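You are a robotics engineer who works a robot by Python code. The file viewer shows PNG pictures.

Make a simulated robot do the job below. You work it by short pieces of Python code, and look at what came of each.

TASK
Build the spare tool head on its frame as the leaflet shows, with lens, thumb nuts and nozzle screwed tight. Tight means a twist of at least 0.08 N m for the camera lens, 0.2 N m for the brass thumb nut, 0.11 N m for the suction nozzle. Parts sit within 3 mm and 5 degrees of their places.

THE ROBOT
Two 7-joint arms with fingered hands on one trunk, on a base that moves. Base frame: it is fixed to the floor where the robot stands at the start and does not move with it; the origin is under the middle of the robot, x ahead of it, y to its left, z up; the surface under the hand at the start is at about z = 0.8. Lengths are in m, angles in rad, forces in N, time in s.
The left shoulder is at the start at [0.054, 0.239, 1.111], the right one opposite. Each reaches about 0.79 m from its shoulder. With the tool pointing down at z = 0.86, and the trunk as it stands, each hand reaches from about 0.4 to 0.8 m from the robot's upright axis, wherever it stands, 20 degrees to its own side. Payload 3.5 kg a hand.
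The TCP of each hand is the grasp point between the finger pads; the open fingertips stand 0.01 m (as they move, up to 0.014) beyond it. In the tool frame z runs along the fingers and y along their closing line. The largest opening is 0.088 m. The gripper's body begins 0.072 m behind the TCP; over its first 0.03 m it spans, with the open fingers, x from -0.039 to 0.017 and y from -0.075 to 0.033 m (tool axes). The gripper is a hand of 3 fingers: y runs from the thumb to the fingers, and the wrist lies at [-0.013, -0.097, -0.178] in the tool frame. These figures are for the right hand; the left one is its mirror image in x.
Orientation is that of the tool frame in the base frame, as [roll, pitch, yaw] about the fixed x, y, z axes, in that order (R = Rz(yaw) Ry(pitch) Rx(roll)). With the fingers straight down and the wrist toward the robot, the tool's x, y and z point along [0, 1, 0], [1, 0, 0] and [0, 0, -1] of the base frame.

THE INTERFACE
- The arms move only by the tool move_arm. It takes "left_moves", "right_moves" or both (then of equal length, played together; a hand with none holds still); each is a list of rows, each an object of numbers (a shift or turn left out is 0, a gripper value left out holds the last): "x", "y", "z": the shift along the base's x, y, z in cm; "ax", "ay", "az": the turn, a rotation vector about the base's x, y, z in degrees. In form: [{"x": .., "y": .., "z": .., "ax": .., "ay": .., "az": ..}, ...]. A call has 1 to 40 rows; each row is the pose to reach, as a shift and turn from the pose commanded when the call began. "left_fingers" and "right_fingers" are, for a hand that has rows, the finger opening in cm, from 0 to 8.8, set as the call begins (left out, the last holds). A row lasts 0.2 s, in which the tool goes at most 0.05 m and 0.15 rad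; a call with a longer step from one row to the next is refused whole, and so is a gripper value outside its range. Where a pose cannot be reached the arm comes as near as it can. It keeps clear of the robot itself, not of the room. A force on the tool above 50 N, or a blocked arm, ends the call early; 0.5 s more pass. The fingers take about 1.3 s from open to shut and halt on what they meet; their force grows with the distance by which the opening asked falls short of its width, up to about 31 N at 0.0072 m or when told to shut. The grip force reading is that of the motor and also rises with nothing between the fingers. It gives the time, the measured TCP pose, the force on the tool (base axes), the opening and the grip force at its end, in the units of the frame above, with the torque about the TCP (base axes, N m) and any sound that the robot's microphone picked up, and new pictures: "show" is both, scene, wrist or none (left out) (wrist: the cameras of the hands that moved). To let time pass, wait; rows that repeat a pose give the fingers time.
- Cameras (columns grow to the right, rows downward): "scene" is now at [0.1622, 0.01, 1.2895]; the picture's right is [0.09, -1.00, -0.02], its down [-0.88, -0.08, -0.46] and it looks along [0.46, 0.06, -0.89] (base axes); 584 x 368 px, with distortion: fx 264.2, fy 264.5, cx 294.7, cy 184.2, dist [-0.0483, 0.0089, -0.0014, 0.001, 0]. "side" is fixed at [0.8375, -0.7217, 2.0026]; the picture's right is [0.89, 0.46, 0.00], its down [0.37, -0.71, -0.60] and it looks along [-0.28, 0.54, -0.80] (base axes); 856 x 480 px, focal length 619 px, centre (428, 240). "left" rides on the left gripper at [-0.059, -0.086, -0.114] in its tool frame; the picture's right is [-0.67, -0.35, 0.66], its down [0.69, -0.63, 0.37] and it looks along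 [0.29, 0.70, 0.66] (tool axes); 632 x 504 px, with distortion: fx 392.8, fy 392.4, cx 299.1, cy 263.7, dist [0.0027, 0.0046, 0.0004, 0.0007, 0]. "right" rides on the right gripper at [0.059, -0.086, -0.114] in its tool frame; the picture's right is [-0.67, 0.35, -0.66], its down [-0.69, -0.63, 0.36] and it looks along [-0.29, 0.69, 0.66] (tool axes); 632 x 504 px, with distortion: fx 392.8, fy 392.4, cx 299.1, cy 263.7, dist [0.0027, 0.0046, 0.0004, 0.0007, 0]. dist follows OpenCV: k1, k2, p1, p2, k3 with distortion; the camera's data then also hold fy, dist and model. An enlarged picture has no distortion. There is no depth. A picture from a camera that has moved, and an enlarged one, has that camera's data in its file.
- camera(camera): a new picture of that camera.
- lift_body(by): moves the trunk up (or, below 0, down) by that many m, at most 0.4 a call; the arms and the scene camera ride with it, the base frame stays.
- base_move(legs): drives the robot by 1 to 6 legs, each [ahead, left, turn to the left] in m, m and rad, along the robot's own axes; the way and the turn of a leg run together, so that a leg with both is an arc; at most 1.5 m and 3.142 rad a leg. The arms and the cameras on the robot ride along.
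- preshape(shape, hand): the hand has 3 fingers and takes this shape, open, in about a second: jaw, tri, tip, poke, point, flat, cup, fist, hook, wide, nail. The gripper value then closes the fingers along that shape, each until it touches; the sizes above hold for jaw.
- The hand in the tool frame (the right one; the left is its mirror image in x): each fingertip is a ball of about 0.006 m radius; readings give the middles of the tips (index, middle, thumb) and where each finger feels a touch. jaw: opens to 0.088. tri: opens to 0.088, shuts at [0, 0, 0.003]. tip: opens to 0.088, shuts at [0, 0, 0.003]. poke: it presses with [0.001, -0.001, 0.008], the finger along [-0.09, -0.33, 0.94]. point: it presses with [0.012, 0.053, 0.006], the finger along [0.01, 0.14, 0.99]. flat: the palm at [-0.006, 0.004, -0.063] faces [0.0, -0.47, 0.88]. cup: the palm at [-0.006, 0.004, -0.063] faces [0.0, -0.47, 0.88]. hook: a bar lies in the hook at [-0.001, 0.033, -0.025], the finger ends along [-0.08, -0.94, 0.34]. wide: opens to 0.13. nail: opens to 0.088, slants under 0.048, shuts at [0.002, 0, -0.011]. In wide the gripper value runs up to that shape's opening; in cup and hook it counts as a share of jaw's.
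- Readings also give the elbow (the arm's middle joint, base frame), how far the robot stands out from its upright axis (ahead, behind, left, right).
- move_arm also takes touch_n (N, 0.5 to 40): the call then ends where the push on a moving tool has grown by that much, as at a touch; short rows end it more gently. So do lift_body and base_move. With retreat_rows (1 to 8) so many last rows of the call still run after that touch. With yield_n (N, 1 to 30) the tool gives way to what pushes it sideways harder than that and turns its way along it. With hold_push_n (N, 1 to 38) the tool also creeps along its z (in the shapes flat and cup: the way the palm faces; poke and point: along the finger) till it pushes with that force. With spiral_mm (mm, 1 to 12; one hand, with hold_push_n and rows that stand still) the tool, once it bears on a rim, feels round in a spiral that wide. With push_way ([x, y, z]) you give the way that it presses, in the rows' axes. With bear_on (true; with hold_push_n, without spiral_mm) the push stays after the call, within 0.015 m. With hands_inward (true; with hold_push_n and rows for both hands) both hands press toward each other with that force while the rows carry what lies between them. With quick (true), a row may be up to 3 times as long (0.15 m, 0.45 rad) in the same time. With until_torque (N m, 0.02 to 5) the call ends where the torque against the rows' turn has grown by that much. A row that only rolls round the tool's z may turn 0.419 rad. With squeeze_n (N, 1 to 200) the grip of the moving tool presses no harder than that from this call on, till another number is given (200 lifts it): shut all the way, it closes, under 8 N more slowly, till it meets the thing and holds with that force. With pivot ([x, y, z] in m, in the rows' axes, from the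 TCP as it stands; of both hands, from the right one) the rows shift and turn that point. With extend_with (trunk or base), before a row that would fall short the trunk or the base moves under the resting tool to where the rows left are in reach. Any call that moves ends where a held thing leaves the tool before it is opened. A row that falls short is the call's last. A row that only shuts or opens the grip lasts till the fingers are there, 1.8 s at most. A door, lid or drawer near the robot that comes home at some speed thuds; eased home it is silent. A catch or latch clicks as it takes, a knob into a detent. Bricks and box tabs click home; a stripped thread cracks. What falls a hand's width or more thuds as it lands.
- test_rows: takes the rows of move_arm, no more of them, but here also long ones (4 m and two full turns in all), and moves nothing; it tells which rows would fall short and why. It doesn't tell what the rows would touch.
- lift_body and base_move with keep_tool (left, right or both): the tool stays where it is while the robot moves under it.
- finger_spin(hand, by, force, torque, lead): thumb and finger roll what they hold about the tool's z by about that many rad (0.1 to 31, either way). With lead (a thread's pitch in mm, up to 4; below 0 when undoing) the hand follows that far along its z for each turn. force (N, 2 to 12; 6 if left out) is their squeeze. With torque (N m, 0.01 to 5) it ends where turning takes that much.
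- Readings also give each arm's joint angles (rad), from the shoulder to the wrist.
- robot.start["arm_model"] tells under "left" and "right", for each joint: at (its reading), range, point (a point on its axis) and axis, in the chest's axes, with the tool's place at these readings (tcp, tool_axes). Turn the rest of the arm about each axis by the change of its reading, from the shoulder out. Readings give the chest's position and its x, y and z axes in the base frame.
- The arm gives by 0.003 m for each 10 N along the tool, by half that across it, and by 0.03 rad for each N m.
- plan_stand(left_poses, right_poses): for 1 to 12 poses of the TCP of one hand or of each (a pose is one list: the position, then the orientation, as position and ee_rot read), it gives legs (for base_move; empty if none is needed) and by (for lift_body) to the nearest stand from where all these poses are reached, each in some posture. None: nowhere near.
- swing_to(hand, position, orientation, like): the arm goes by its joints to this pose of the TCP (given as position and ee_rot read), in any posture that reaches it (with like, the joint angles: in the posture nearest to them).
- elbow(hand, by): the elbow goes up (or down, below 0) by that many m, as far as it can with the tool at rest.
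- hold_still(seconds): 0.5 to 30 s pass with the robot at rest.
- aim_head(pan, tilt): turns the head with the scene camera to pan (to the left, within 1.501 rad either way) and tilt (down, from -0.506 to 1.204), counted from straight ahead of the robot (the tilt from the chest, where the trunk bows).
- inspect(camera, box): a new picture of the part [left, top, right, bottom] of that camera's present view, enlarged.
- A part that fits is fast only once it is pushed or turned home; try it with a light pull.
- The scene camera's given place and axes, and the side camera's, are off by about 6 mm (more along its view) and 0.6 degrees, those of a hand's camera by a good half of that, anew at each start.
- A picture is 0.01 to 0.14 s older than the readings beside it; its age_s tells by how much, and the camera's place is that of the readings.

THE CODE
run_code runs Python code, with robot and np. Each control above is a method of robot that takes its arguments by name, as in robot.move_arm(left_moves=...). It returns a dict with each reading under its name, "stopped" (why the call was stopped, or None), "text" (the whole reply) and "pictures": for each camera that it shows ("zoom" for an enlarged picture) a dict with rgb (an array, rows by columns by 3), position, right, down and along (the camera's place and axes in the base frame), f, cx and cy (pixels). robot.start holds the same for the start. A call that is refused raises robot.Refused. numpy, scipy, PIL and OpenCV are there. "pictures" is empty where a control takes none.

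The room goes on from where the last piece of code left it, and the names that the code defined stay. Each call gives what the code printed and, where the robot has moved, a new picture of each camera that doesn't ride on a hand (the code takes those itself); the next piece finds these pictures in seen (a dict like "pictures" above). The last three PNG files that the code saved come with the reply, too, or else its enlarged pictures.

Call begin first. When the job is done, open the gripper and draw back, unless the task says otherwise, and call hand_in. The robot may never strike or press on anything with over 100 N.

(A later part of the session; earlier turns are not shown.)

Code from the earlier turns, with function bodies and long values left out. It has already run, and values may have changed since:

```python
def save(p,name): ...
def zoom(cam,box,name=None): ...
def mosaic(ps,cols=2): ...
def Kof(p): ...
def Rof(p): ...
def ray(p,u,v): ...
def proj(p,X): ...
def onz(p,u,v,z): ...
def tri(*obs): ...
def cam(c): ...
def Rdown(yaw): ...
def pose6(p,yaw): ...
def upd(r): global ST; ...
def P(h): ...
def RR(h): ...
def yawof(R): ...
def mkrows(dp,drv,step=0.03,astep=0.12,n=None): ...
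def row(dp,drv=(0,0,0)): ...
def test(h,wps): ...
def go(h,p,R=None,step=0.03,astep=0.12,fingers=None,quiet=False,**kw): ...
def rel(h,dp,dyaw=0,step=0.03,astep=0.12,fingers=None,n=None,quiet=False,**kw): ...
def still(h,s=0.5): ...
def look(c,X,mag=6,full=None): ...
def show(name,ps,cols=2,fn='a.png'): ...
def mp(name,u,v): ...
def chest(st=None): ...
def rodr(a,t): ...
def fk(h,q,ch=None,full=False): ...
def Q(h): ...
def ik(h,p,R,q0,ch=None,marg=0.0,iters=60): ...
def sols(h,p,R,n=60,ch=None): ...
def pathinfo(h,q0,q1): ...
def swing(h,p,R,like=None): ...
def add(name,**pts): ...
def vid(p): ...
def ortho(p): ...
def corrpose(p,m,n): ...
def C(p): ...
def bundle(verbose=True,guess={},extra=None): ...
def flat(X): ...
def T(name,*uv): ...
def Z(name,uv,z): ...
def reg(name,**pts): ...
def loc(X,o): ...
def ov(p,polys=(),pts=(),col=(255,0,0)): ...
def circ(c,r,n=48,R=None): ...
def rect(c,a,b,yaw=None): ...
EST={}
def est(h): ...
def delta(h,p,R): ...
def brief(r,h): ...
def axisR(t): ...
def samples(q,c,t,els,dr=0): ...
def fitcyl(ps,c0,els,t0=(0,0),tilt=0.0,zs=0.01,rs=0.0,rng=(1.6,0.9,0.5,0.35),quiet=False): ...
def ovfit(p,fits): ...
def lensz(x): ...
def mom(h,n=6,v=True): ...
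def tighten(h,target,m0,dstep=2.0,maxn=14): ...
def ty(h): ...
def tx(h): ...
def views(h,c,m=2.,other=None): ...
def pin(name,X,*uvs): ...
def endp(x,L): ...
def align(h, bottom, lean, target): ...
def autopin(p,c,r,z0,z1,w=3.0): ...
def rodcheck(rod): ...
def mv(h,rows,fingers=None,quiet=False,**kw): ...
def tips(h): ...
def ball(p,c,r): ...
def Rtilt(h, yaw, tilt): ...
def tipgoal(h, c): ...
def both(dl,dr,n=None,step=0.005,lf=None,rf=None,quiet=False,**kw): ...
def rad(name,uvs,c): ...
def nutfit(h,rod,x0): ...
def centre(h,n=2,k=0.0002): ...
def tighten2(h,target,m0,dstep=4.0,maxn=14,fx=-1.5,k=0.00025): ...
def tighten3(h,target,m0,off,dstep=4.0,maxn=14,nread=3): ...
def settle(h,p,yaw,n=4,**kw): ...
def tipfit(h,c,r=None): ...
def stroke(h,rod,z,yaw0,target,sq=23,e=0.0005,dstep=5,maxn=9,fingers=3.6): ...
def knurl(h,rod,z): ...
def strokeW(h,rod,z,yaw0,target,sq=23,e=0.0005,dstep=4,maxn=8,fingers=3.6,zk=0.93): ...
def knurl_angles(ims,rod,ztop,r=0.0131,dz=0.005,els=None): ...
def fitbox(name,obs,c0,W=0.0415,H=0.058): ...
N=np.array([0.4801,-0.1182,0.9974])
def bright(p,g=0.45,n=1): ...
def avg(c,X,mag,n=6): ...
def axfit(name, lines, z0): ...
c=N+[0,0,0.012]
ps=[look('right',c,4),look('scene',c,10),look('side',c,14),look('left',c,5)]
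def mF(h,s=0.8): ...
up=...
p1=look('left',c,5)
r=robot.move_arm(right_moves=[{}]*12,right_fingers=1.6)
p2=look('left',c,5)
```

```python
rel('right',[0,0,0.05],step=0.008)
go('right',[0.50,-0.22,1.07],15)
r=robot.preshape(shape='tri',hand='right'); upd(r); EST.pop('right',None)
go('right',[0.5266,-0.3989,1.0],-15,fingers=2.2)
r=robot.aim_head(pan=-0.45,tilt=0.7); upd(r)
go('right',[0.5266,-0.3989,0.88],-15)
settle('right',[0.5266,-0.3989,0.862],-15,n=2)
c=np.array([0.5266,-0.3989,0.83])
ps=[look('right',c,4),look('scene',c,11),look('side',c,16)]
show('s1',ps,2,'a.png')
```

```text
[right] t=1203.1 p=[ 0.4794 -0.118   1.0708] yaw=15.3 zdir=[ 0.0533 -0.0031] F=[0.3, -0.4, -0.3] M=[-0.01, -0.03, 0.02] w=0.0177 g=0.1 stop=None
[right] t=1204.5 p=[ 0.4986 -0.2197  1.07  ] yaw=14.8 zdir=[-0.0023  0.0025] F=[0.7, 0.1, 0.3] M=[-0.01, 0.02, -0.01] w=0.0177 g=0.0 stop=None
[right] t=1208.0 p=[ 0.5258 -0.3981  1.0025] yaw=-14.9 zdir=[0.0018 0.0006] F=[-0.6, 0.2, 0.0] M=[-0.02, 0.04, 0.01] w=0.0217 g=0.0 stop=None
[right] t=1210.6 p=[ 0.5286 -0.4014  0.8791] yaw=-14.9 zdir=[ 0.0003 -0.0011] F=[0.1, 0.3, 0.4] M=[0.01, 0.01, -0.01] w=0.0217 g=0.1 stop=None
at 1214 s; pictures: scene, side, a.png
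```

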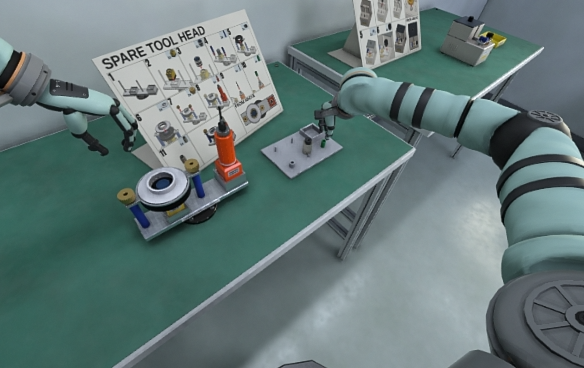

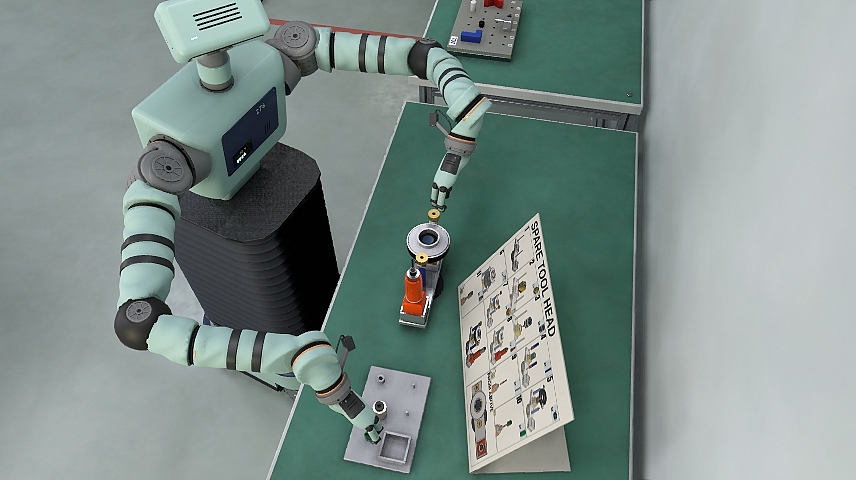

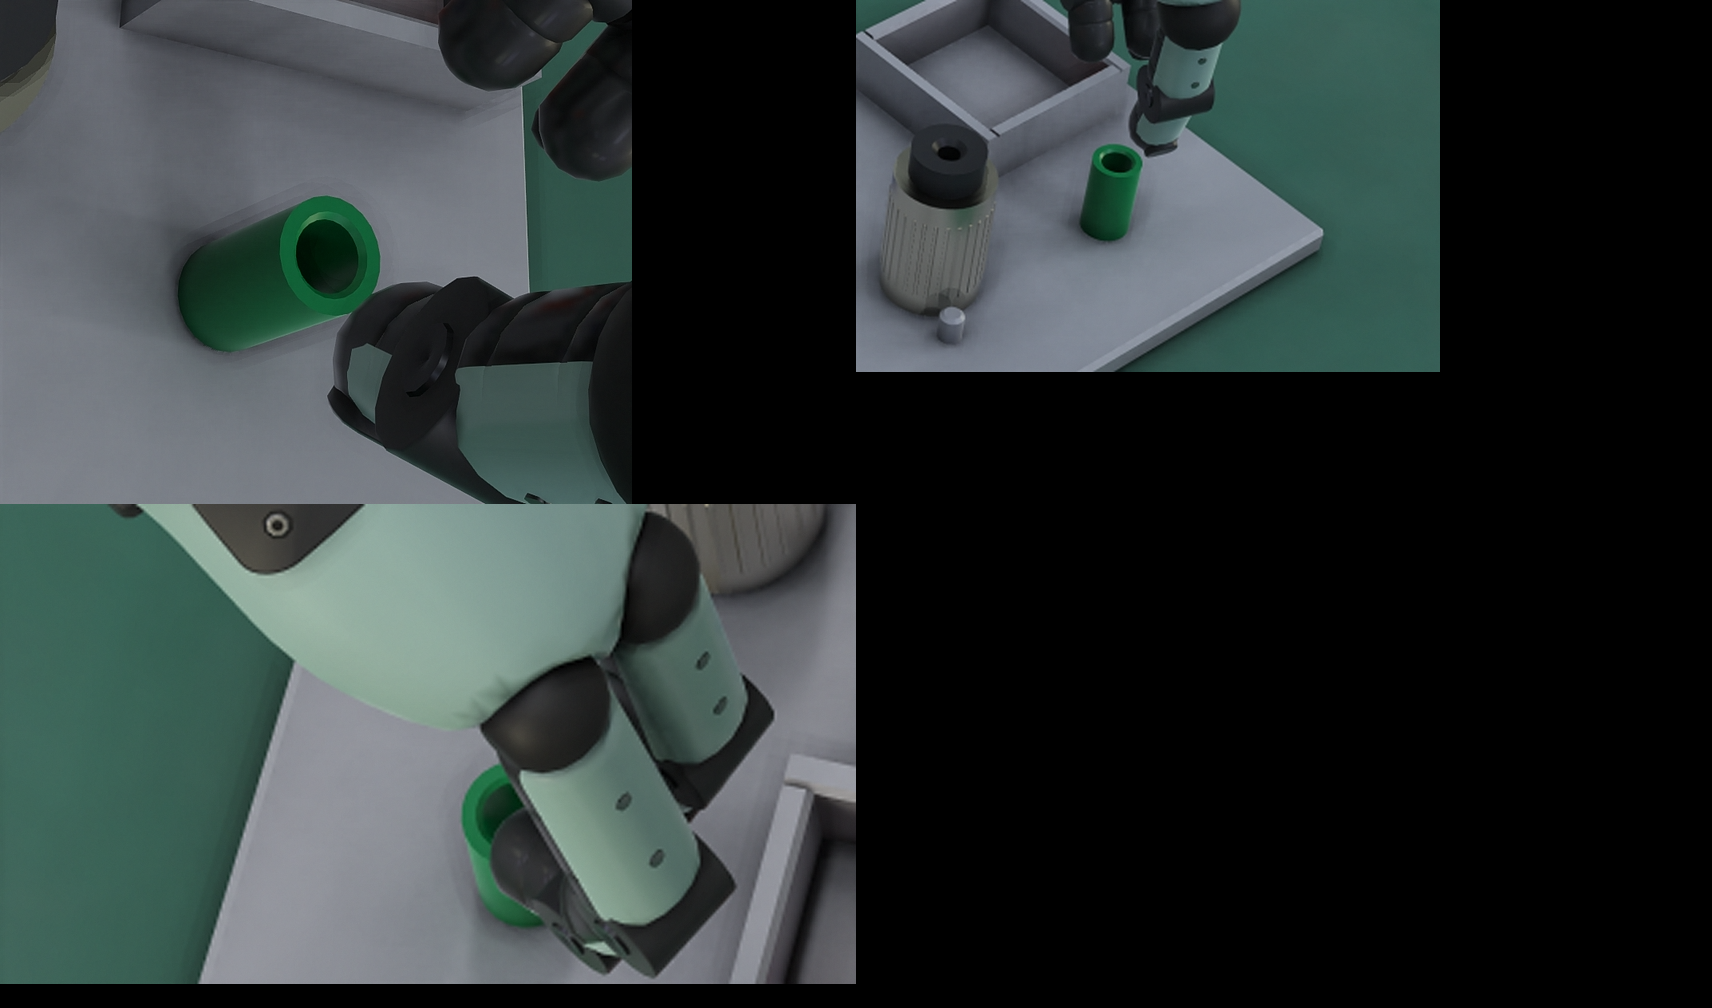

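```python
S=T('s1',(330,256),(1117,160),(506,808))
x=fitcyl(ps[:2],S,[('all',0.0065,0),('sil',0.0065,-0.003,-0.02),('near',0.0065,-0.024)],rs=0.0007,zs=0.001)
xw=fitcyl(ps[:1],S,[('all',0.0065,0),('sil',0.0065,-0.003,-0.02),('near',0.0065,-0.024)],rs=0.0003,zs=0.0003)
print('tool offs',RR('right').inv().apply(xw[:3]-P('right'))*1000,P('right'),est('right')[0])
S=x[:3]
g=S-0.0008*ty('right')
go('right',[g[0],g[1],0.8275],-15,step=0.004,touch_n=2.5)
ps=[look('right',c,4),look('scene',c,11),look('side',c,16)]
show('s2',ps,2,'a.png')
xw=fitcyl(ps[:1],S,[('far',0.0065,0),('near',0.0065,-0.024)],rs=0.0003,zs=0.0003)
print('tool offs',RR('right').inv().apply(xw[:3]-P('right'))*1000)
```

```text
[ 0.5262 -0.3989  0.8351] [0.2 0.7 0.8]
fit [ 0.5257 -0.398   0.8363] lean deg [-0. -0.] dr mm -0.21 inliers 104 / 133
fit [ 0.5263 -0.3987  0.8351] lean deg [0. 0.] dr mm -0.13 inliers 61 / 68
tool offs [-1.4381  0.1862 25.2033] [ 0.5265 -0.3973  0.8603] [ 0.5266 -0.3986  0.8617]
[right] t=1216.1 p=[ 0.526  -0.3987  0.8269] yaw=-15.2 zdir=[-0.0003  0.0011] F=[-0.3, 0.2, 0.0] M=[0.01, -0.02, 0.02] w=0.0217 g=0.0 stop=None
fit [ 0.5262 -0.3981  0.8361] lean deg [-0.  0.] dr mm -0.93 inliers 20 / 32
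tool offs [ 0.6069  0.0637 -9.189 ]
at 1216 s; pictures: scene, side, a.png
```

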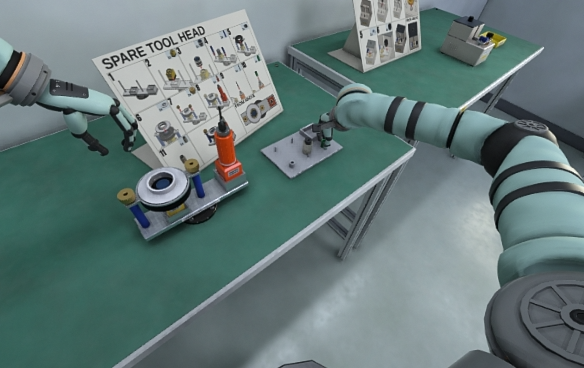

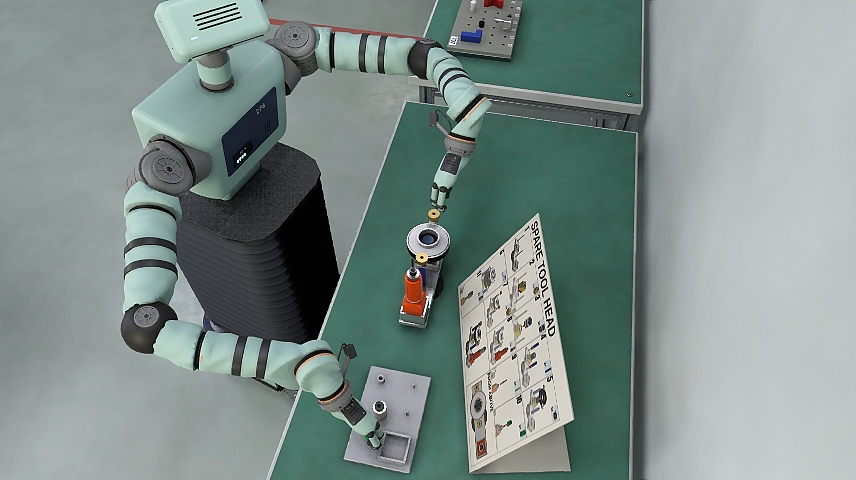

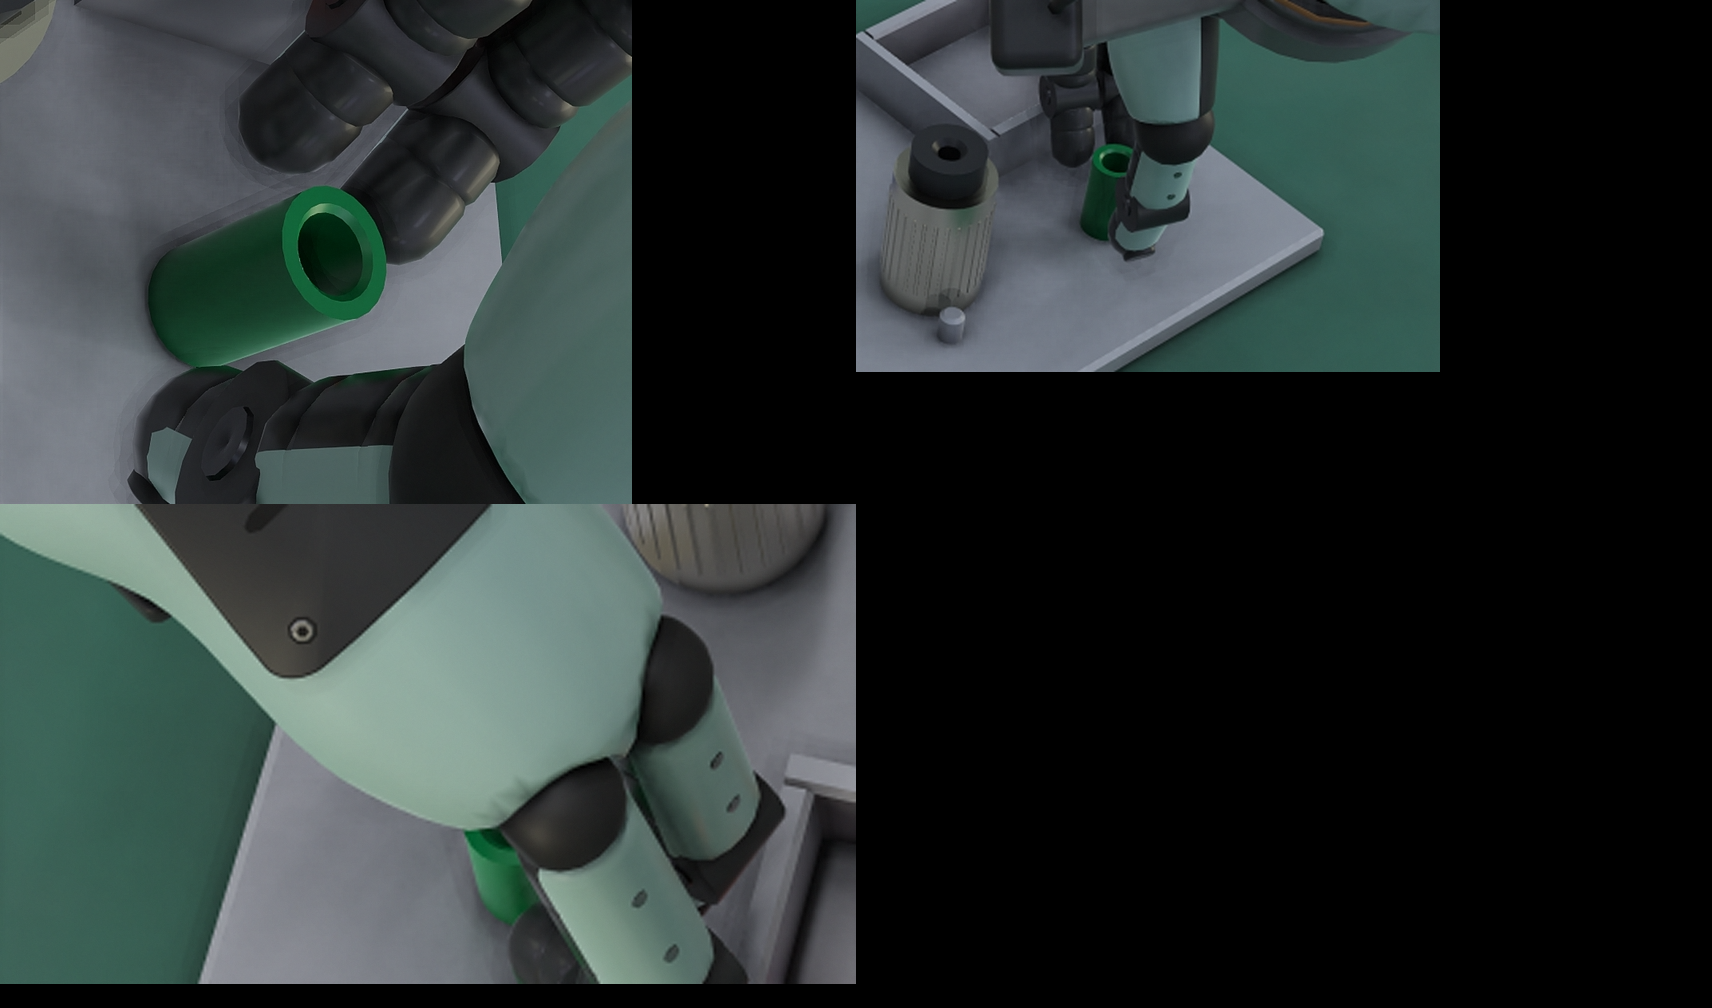

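```python
rel('right',[0,0,0.002],quiet=True)
r=robot.move_arm(right_moves=[{}]*4,right_fingers=1.4,squeeze_n=4); upd(r)
r=robot.move_arm(right_moves=[{}]*8,right_fingers=0.0,squeeze_n=4); upd(r); brief(r,'right'); print(r['right_fingertips'])
ps=[look('right',c,4),look('scene',c,11)]
rel('right',[0,0,0.005],step=0.002,touch_n=3)
ps+=[look('right',c,4),look('scene',c,11)]
show('s3',ps,2,'a.png')
```

```text
[right] t=1220.7 p=[ 0.5266 -0.397   0.8303] yaw=-15.2 zdir=[-0.0003  0.0011] F=[-0.4, 0.2, -0.2] M=[0.05, 0.0, 0.01] w=0.0033 g=4.2 stop=None
   > right_mean force: [-0.07, -0.15, 0.03]
   > right_touch: [[0.0046, 0.0045, 0.0042], [-0.0039, 0.0069, 0.0044], [0.0, -0.0048, 0.0035]]
[[0.0084, 0.0078, 0.0041], [-0.0074, 0.0104, 0.0041], [-0.0001, -0.0082, 0.0027]]
[right] t=1221.6 p=[ 0.5249 -0.3962  0.8343] yaw=-15.2 zdir=[-0.0003  0.0011] F=[0.2, 0.7, 0.0] M=[-0.01, -0.03, 0.01] w=0.0033 g=4.4 stop=None
   > right_touch: [[0.0048, 0.0055, 0.0045], [-0.0041, 0.0072, 0.0038], [0.0005, -0.0052, 0.0027]]
at 1222 s; pictures: scene, side, a.png
```

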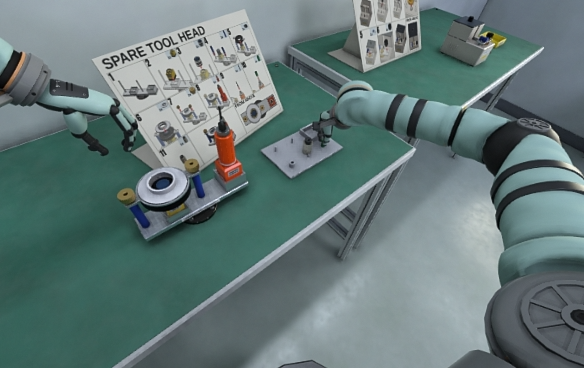

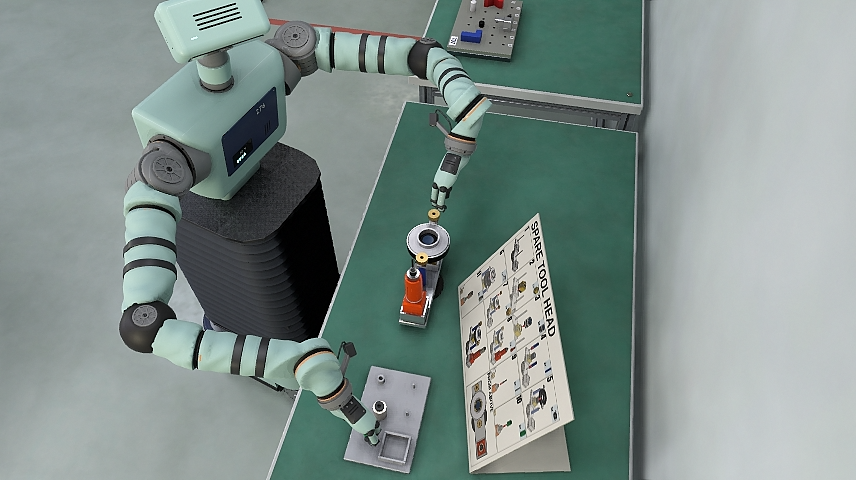

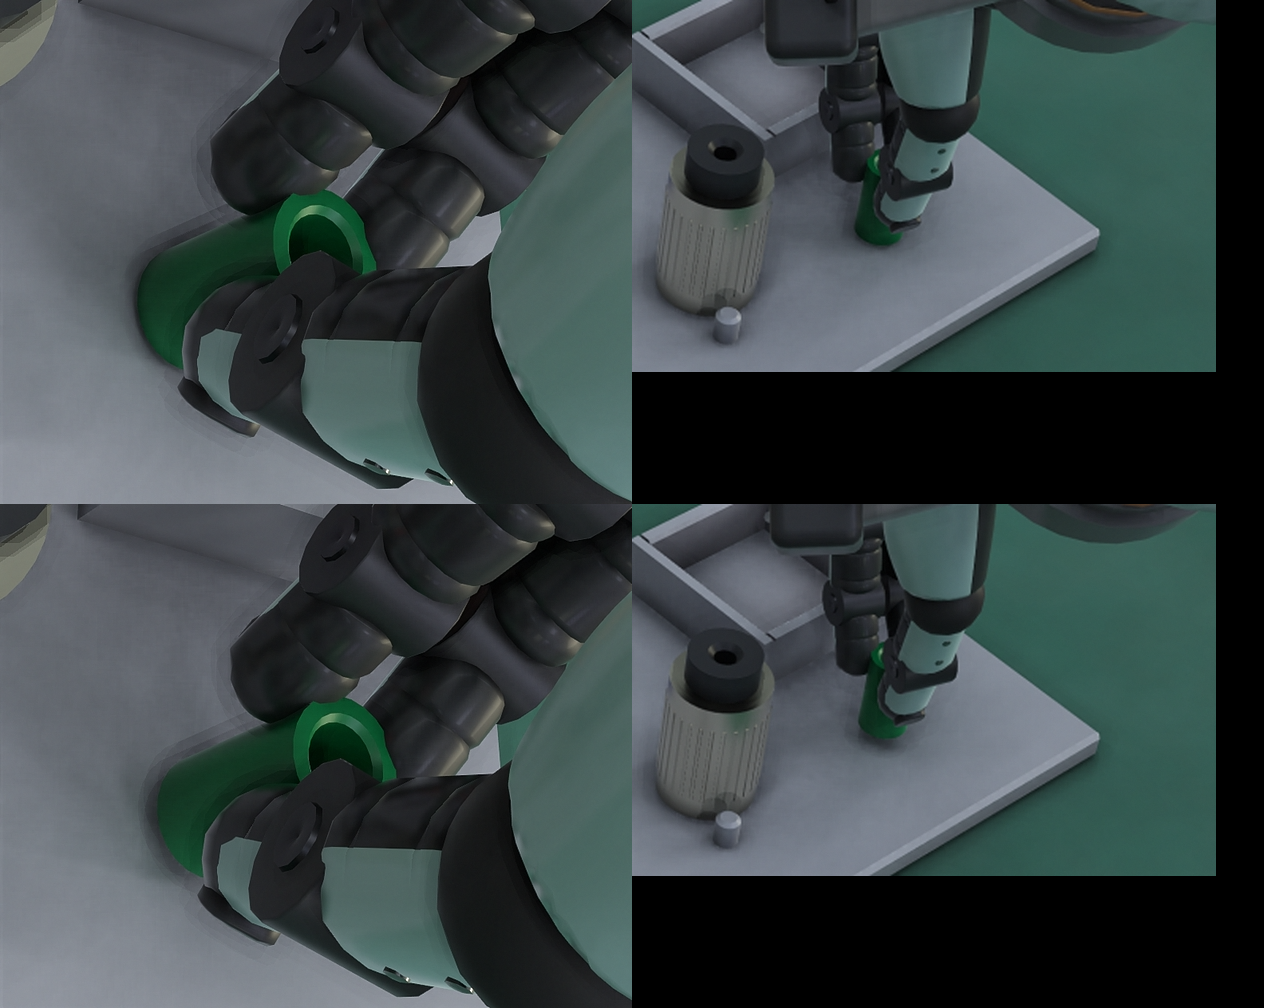

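```python
rel('right',[0,0,0.025],step=0.004,touch_n=3)
p0=look('right',P('right'),4)
go('right',[0.526,-0.398,1.09],-15,step=0.02)
go('right',[N[0],N[1],1.09],15,step=0.02)
r=robot.aim_head(pan=-0.2,tilt=0.5); upd(r)
settle('right',[N[0],N[1],1.066],15,n=2); still('right')
c=N+[0,0,0.04]
ps=[look('right',c,3.5),look('scene',c,9),look('side',c,12),look('left',c,4)]
show('s4',ps,2,'a.png')
```

```text
[right] t=1223.4 p=[ 0.5249 -0.3969  0.8596] yaw=-15.2 zdir=[-0.0003  0.0011] F=[-0.2, -0.3, 0.3] M=[-0.01, -0.03, 0.02] w=0.0029 g=3.9 stop=None
   > right_touch: [[0.0051, 0.0047, 0.0044], [-0.0038, 0.0068, 0.004], [0.0, -0.0051, 0.0024]]
[right] t=1226.3 p=[ 0.5261 -0.3972  1.0901] yaw=-14.7 zdir=[-0.0028 -0.0003] F=[0.2, -0.6, -0.2] M=[0.02, 0.08, 0.0] w=0.0024 g=3.0 stop=None
   > right_touch: [[0.0055, 0.0045, 0.004], [-0.0042, 0.0061, 0.004], [-0.0002, -0.0044, 0.0033]]
[right] t=1230.4 p=[ 0.479  -0.1189  1.0906] yaw=15.1 zdir=[-0.004  0.001] F=[-0.2, 0.1, 0.1] M=[0.01, -0.01, 0.0] w=0.0029 g=4.3 stop=None
   > right_touch: [[0.0047, 0.0051, 0.004], [-0.005, 0.005, 0.0047], [0.0008, -0.0049, 0.0033]]
[right] t=1235.5 p=[ 0.4809 -0.1189  1.0664] yaw=15.1 zdir=[ 0.004 -0.001] F=[-0.3, -0.2, 0.5] M=[0.01, -0.03, 0.04] w=0.0026 g=3.8 stop=None
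   > right_mean force: [0.33, 0.08, 0.4]
   > right_touch: [[0.0052, 0.0044, 0.0043], [-0.0047, 0.0054, 0.0027], [0.0001, -0.0058, 0.0029]]
at 1236 s; pictures: scene, side, a.png
```

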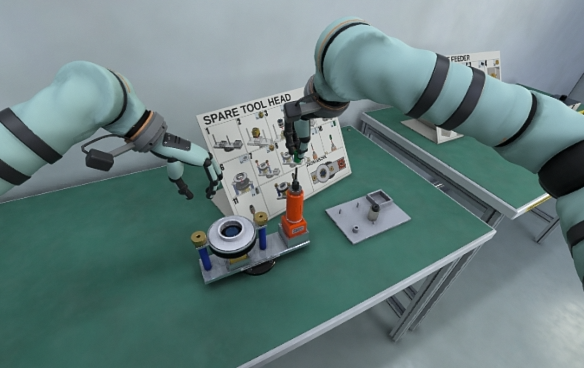

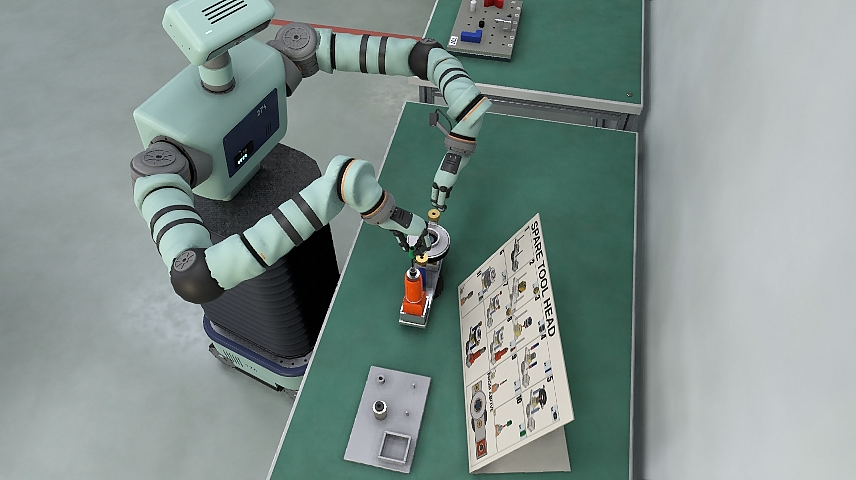

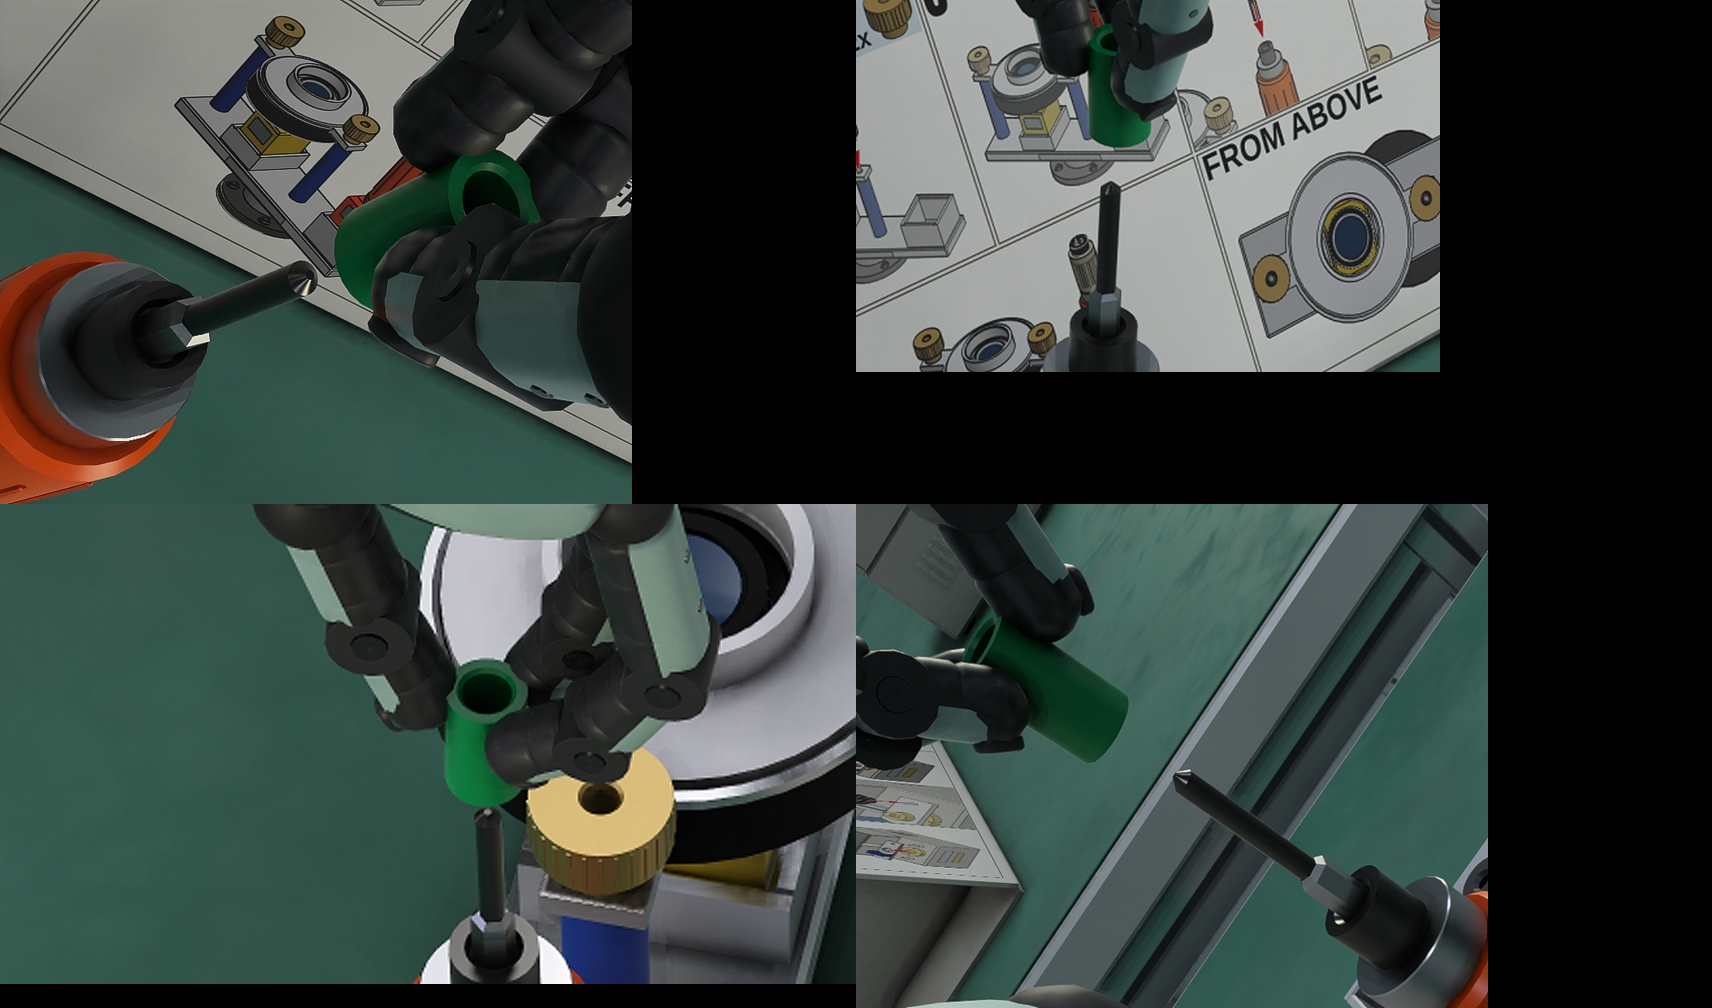

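```python
BT=T('s4',(310,281),(1111,184),(487,815),(1176,774)); print(BT-N)
BT=np.array([BT[0],BT[1],BT[2]])
pin('s4',BT,(310,281),(1111,184),(487,815),(1176,774))
xb=fitcyl(ps,BT,[('sil',0.0021,-0.005,-0.025)],tilt=0.05,zs=1e-4)
St=T('s4',(496,200),(487,691),(985,643)); 
Sb=T('s4',(1120,131),(482,780),(1107,731)); print((St-BT)*1000,(Sb-BT)*1000)
SLV=[('near',0.0063,0),('sil',0.0063,0.001,0.008),('far',0.0063,0.024)]
x=fitcyl(ps,Sb,SLV,t0=(St-Sb)[:2]/0.024,tilt=0.1); print((x[:3]-BT)*1000)
show('s5',[ovfit(p,[(x,SLV)]) for p in ps],2,'a.png')
```

```text
[ 0.4804 -0.1191  1.0349] [1.5 0.9 0.7 0.4]
[ 0.0003 -0.0009  0.0375]
pin right [0.91 1.33] mm
pin scene [-0.7  0.6] mm
pin side [ 0.27 -0.66] mm
pin left [-0.17  0.47] mm
fit [ 0.4806 -0.119   1.0349] lean deg [ 0.3 -0.1] dr mm -0.00 inliers 79 / 82
[ 0.4817 -0.1192  1.0694] [0.7 0.1 0.7]
[ 0.4814 -0.1208  1.0472] [0.2 0.5 0.4]
[ 1.311  -0.1187 34.48  ] [ 1.0413 -1.7109 12.3258]
fit [ 0.4815 -0.1203  1.0473] lean deg [ 2.2 -0.5] dr mm -0.00 inliers 130 / 152
[ 1.1018 -1.2644 12.461 ]
at 1236 s; pictures: a.png
```

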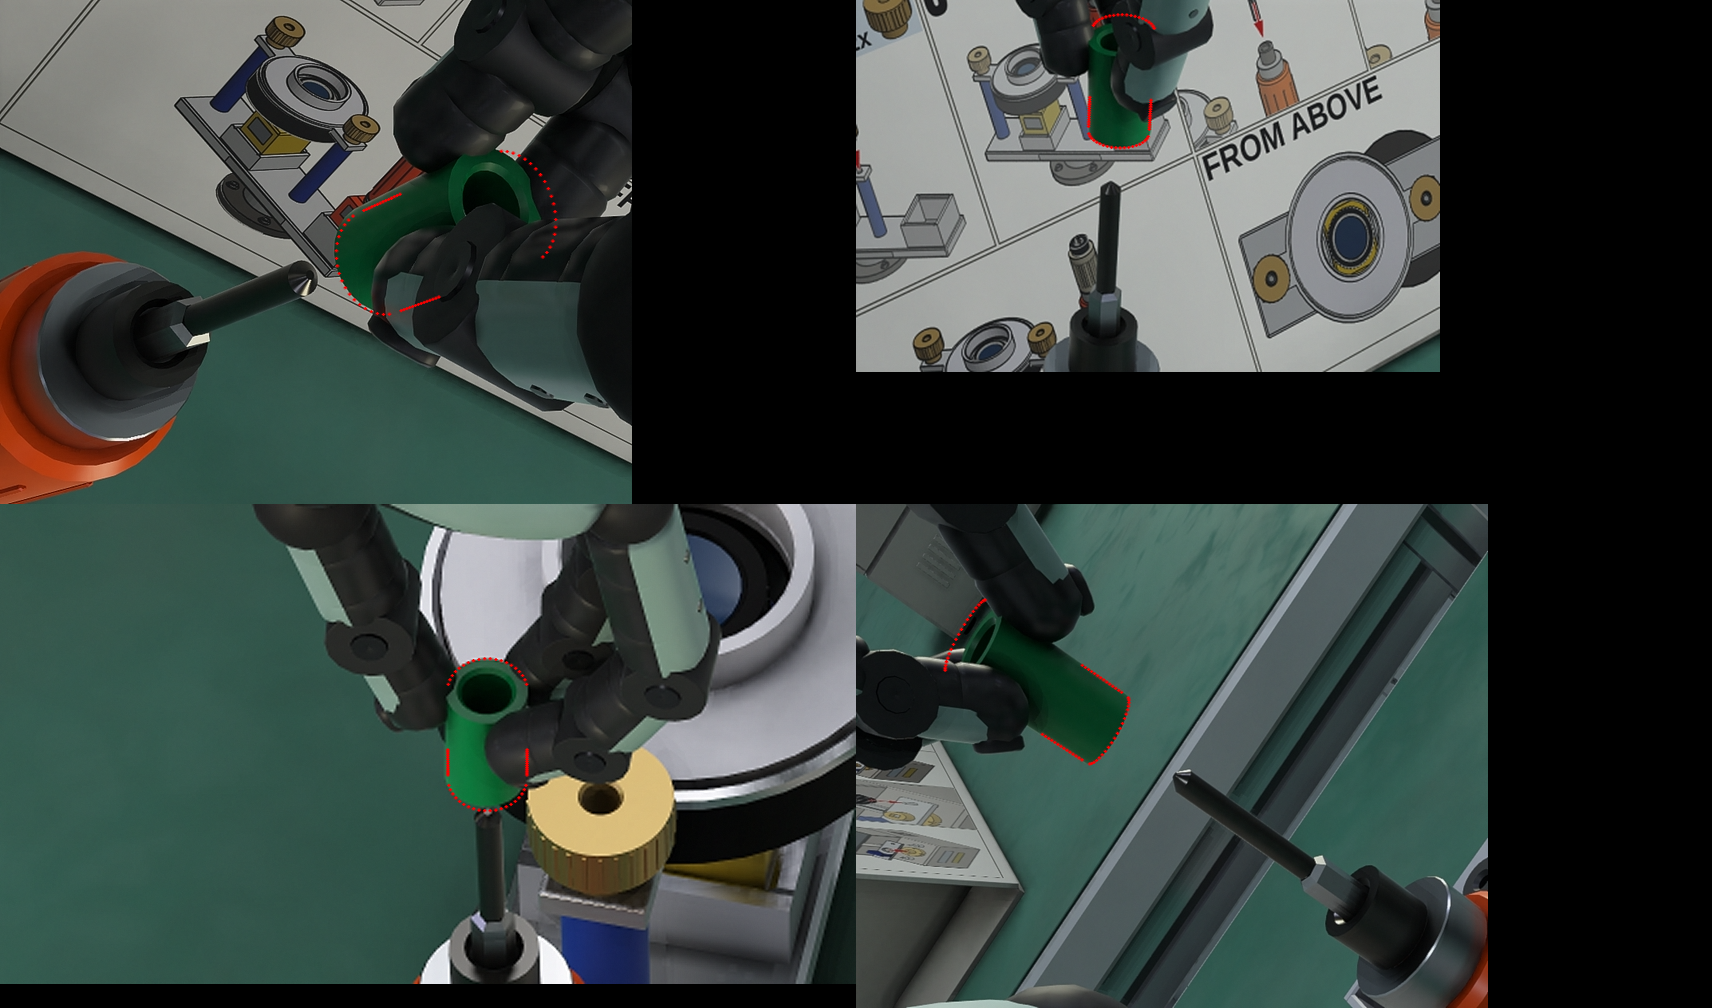

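```python
SLV=[('near',0.0063,0),('sil',0.0063,0.001,0.012),('all',0.0045,0.022)]
x=fitcyl(ps,Sb,SLV,t0=(St-Sb)[:2]/0.022,tilt=0.1); print((x[:3]-BT)*1000)
show('s5',[ovfit(p,[(x,SLV)]) for p in ps],2,'b.png')
r=align('right',x[:3],x[3:5],BT+[0,0,0.003])
c=N+[0,0,0.038]
ps=[look('right',c,3.5),look('scene',c,9),look('side',c,12),look('left',c,4)]
show('s6',ps,2,'a.png')
```

```text
fit [ 0.4816 -0.1205  1.0476] lean deg [0.4 2.6] dr mm 0.00 inliers 186 / 213
[ 1.2305 -1.4311 12.7094]
[right] t=1236.4 p=[ 0.4786 -0.1183  1.0559] yaw=15.2 zdir=[0.0099 0.0421] F=[1.0, 0.4, 0.2] M=[-0.01, 0.01, 0.02] w=0.0026 g=4.1 stop=None
   > right_touch: [[0.005, 0.004, 0.0042], [-0.005, 0.0062, 0.0032], [0.0003, -0.0053, 0.0026]]
at 1236 s; pictures: scene, side, b.png, a.png
```

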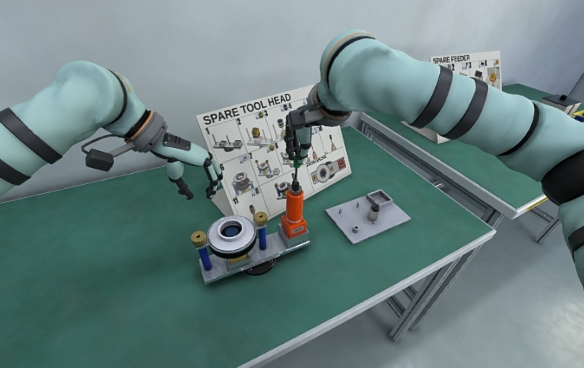

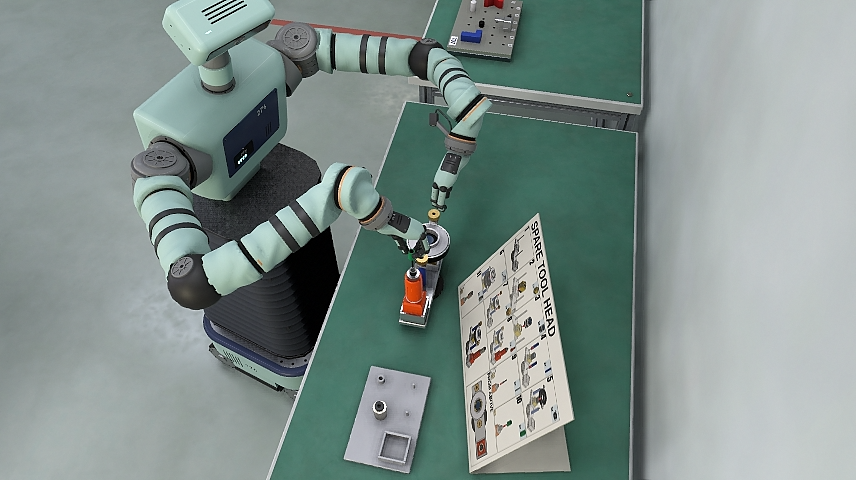

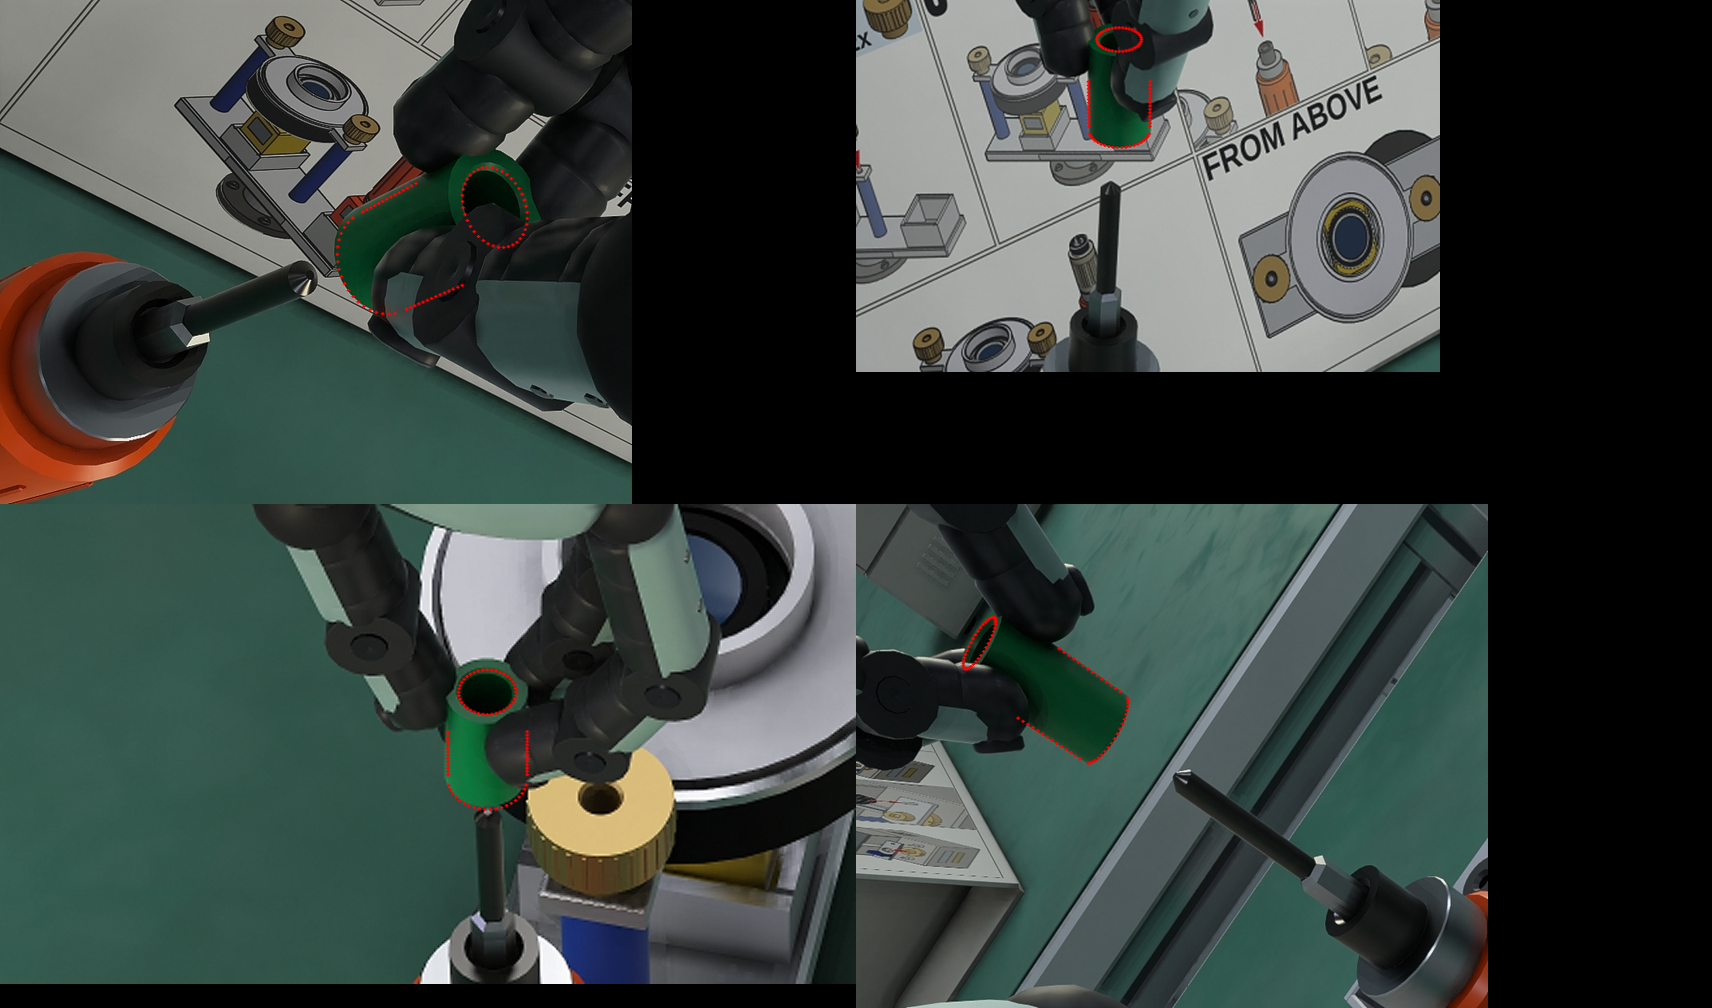

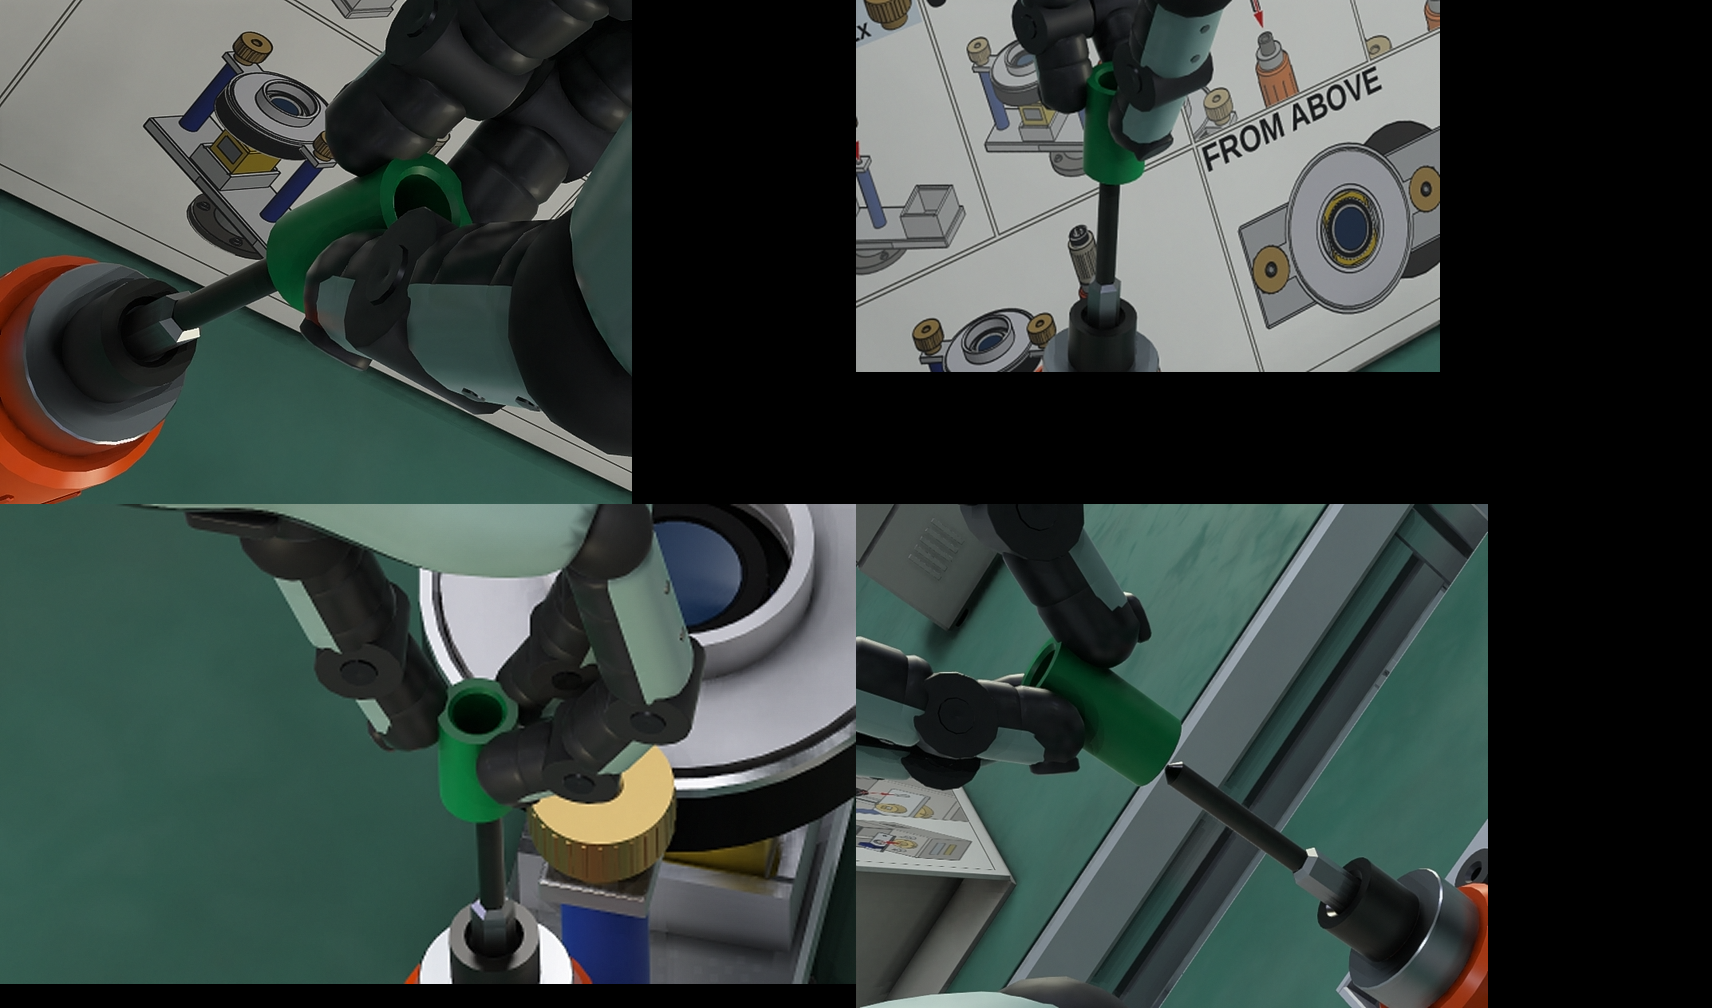

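```python
rel('right',[0.0009,0.0008,0],quiet=True)
r=rel('right',[0,0,-0.024],step=0.002,touch_n=2)
c=N+[0,0,0.022]
ps=[look('right',c,3.5),look('scene',c,9),look('side',c,12),look('left',c,4)]
show('s7',ps,2,'a.png')
```

```text
[right] t=1239.9 p=[ 0.478  -0.1182  1.0324] yaw=15.2 zdir=[0.008  0.0415] F=[0.1, 0.5, -0.3] M=[-0.01, -0.01, -0.03] w=0.0029 g=3.5 stop=None
   > right_touch: [[0.0053, 0.0052, 0.0035], [-0.0052, 0.0052, 0.0028], [-0.0007, -0.0052, 0.003]]
at 1240 s; pictures: scene, side, a.png
```

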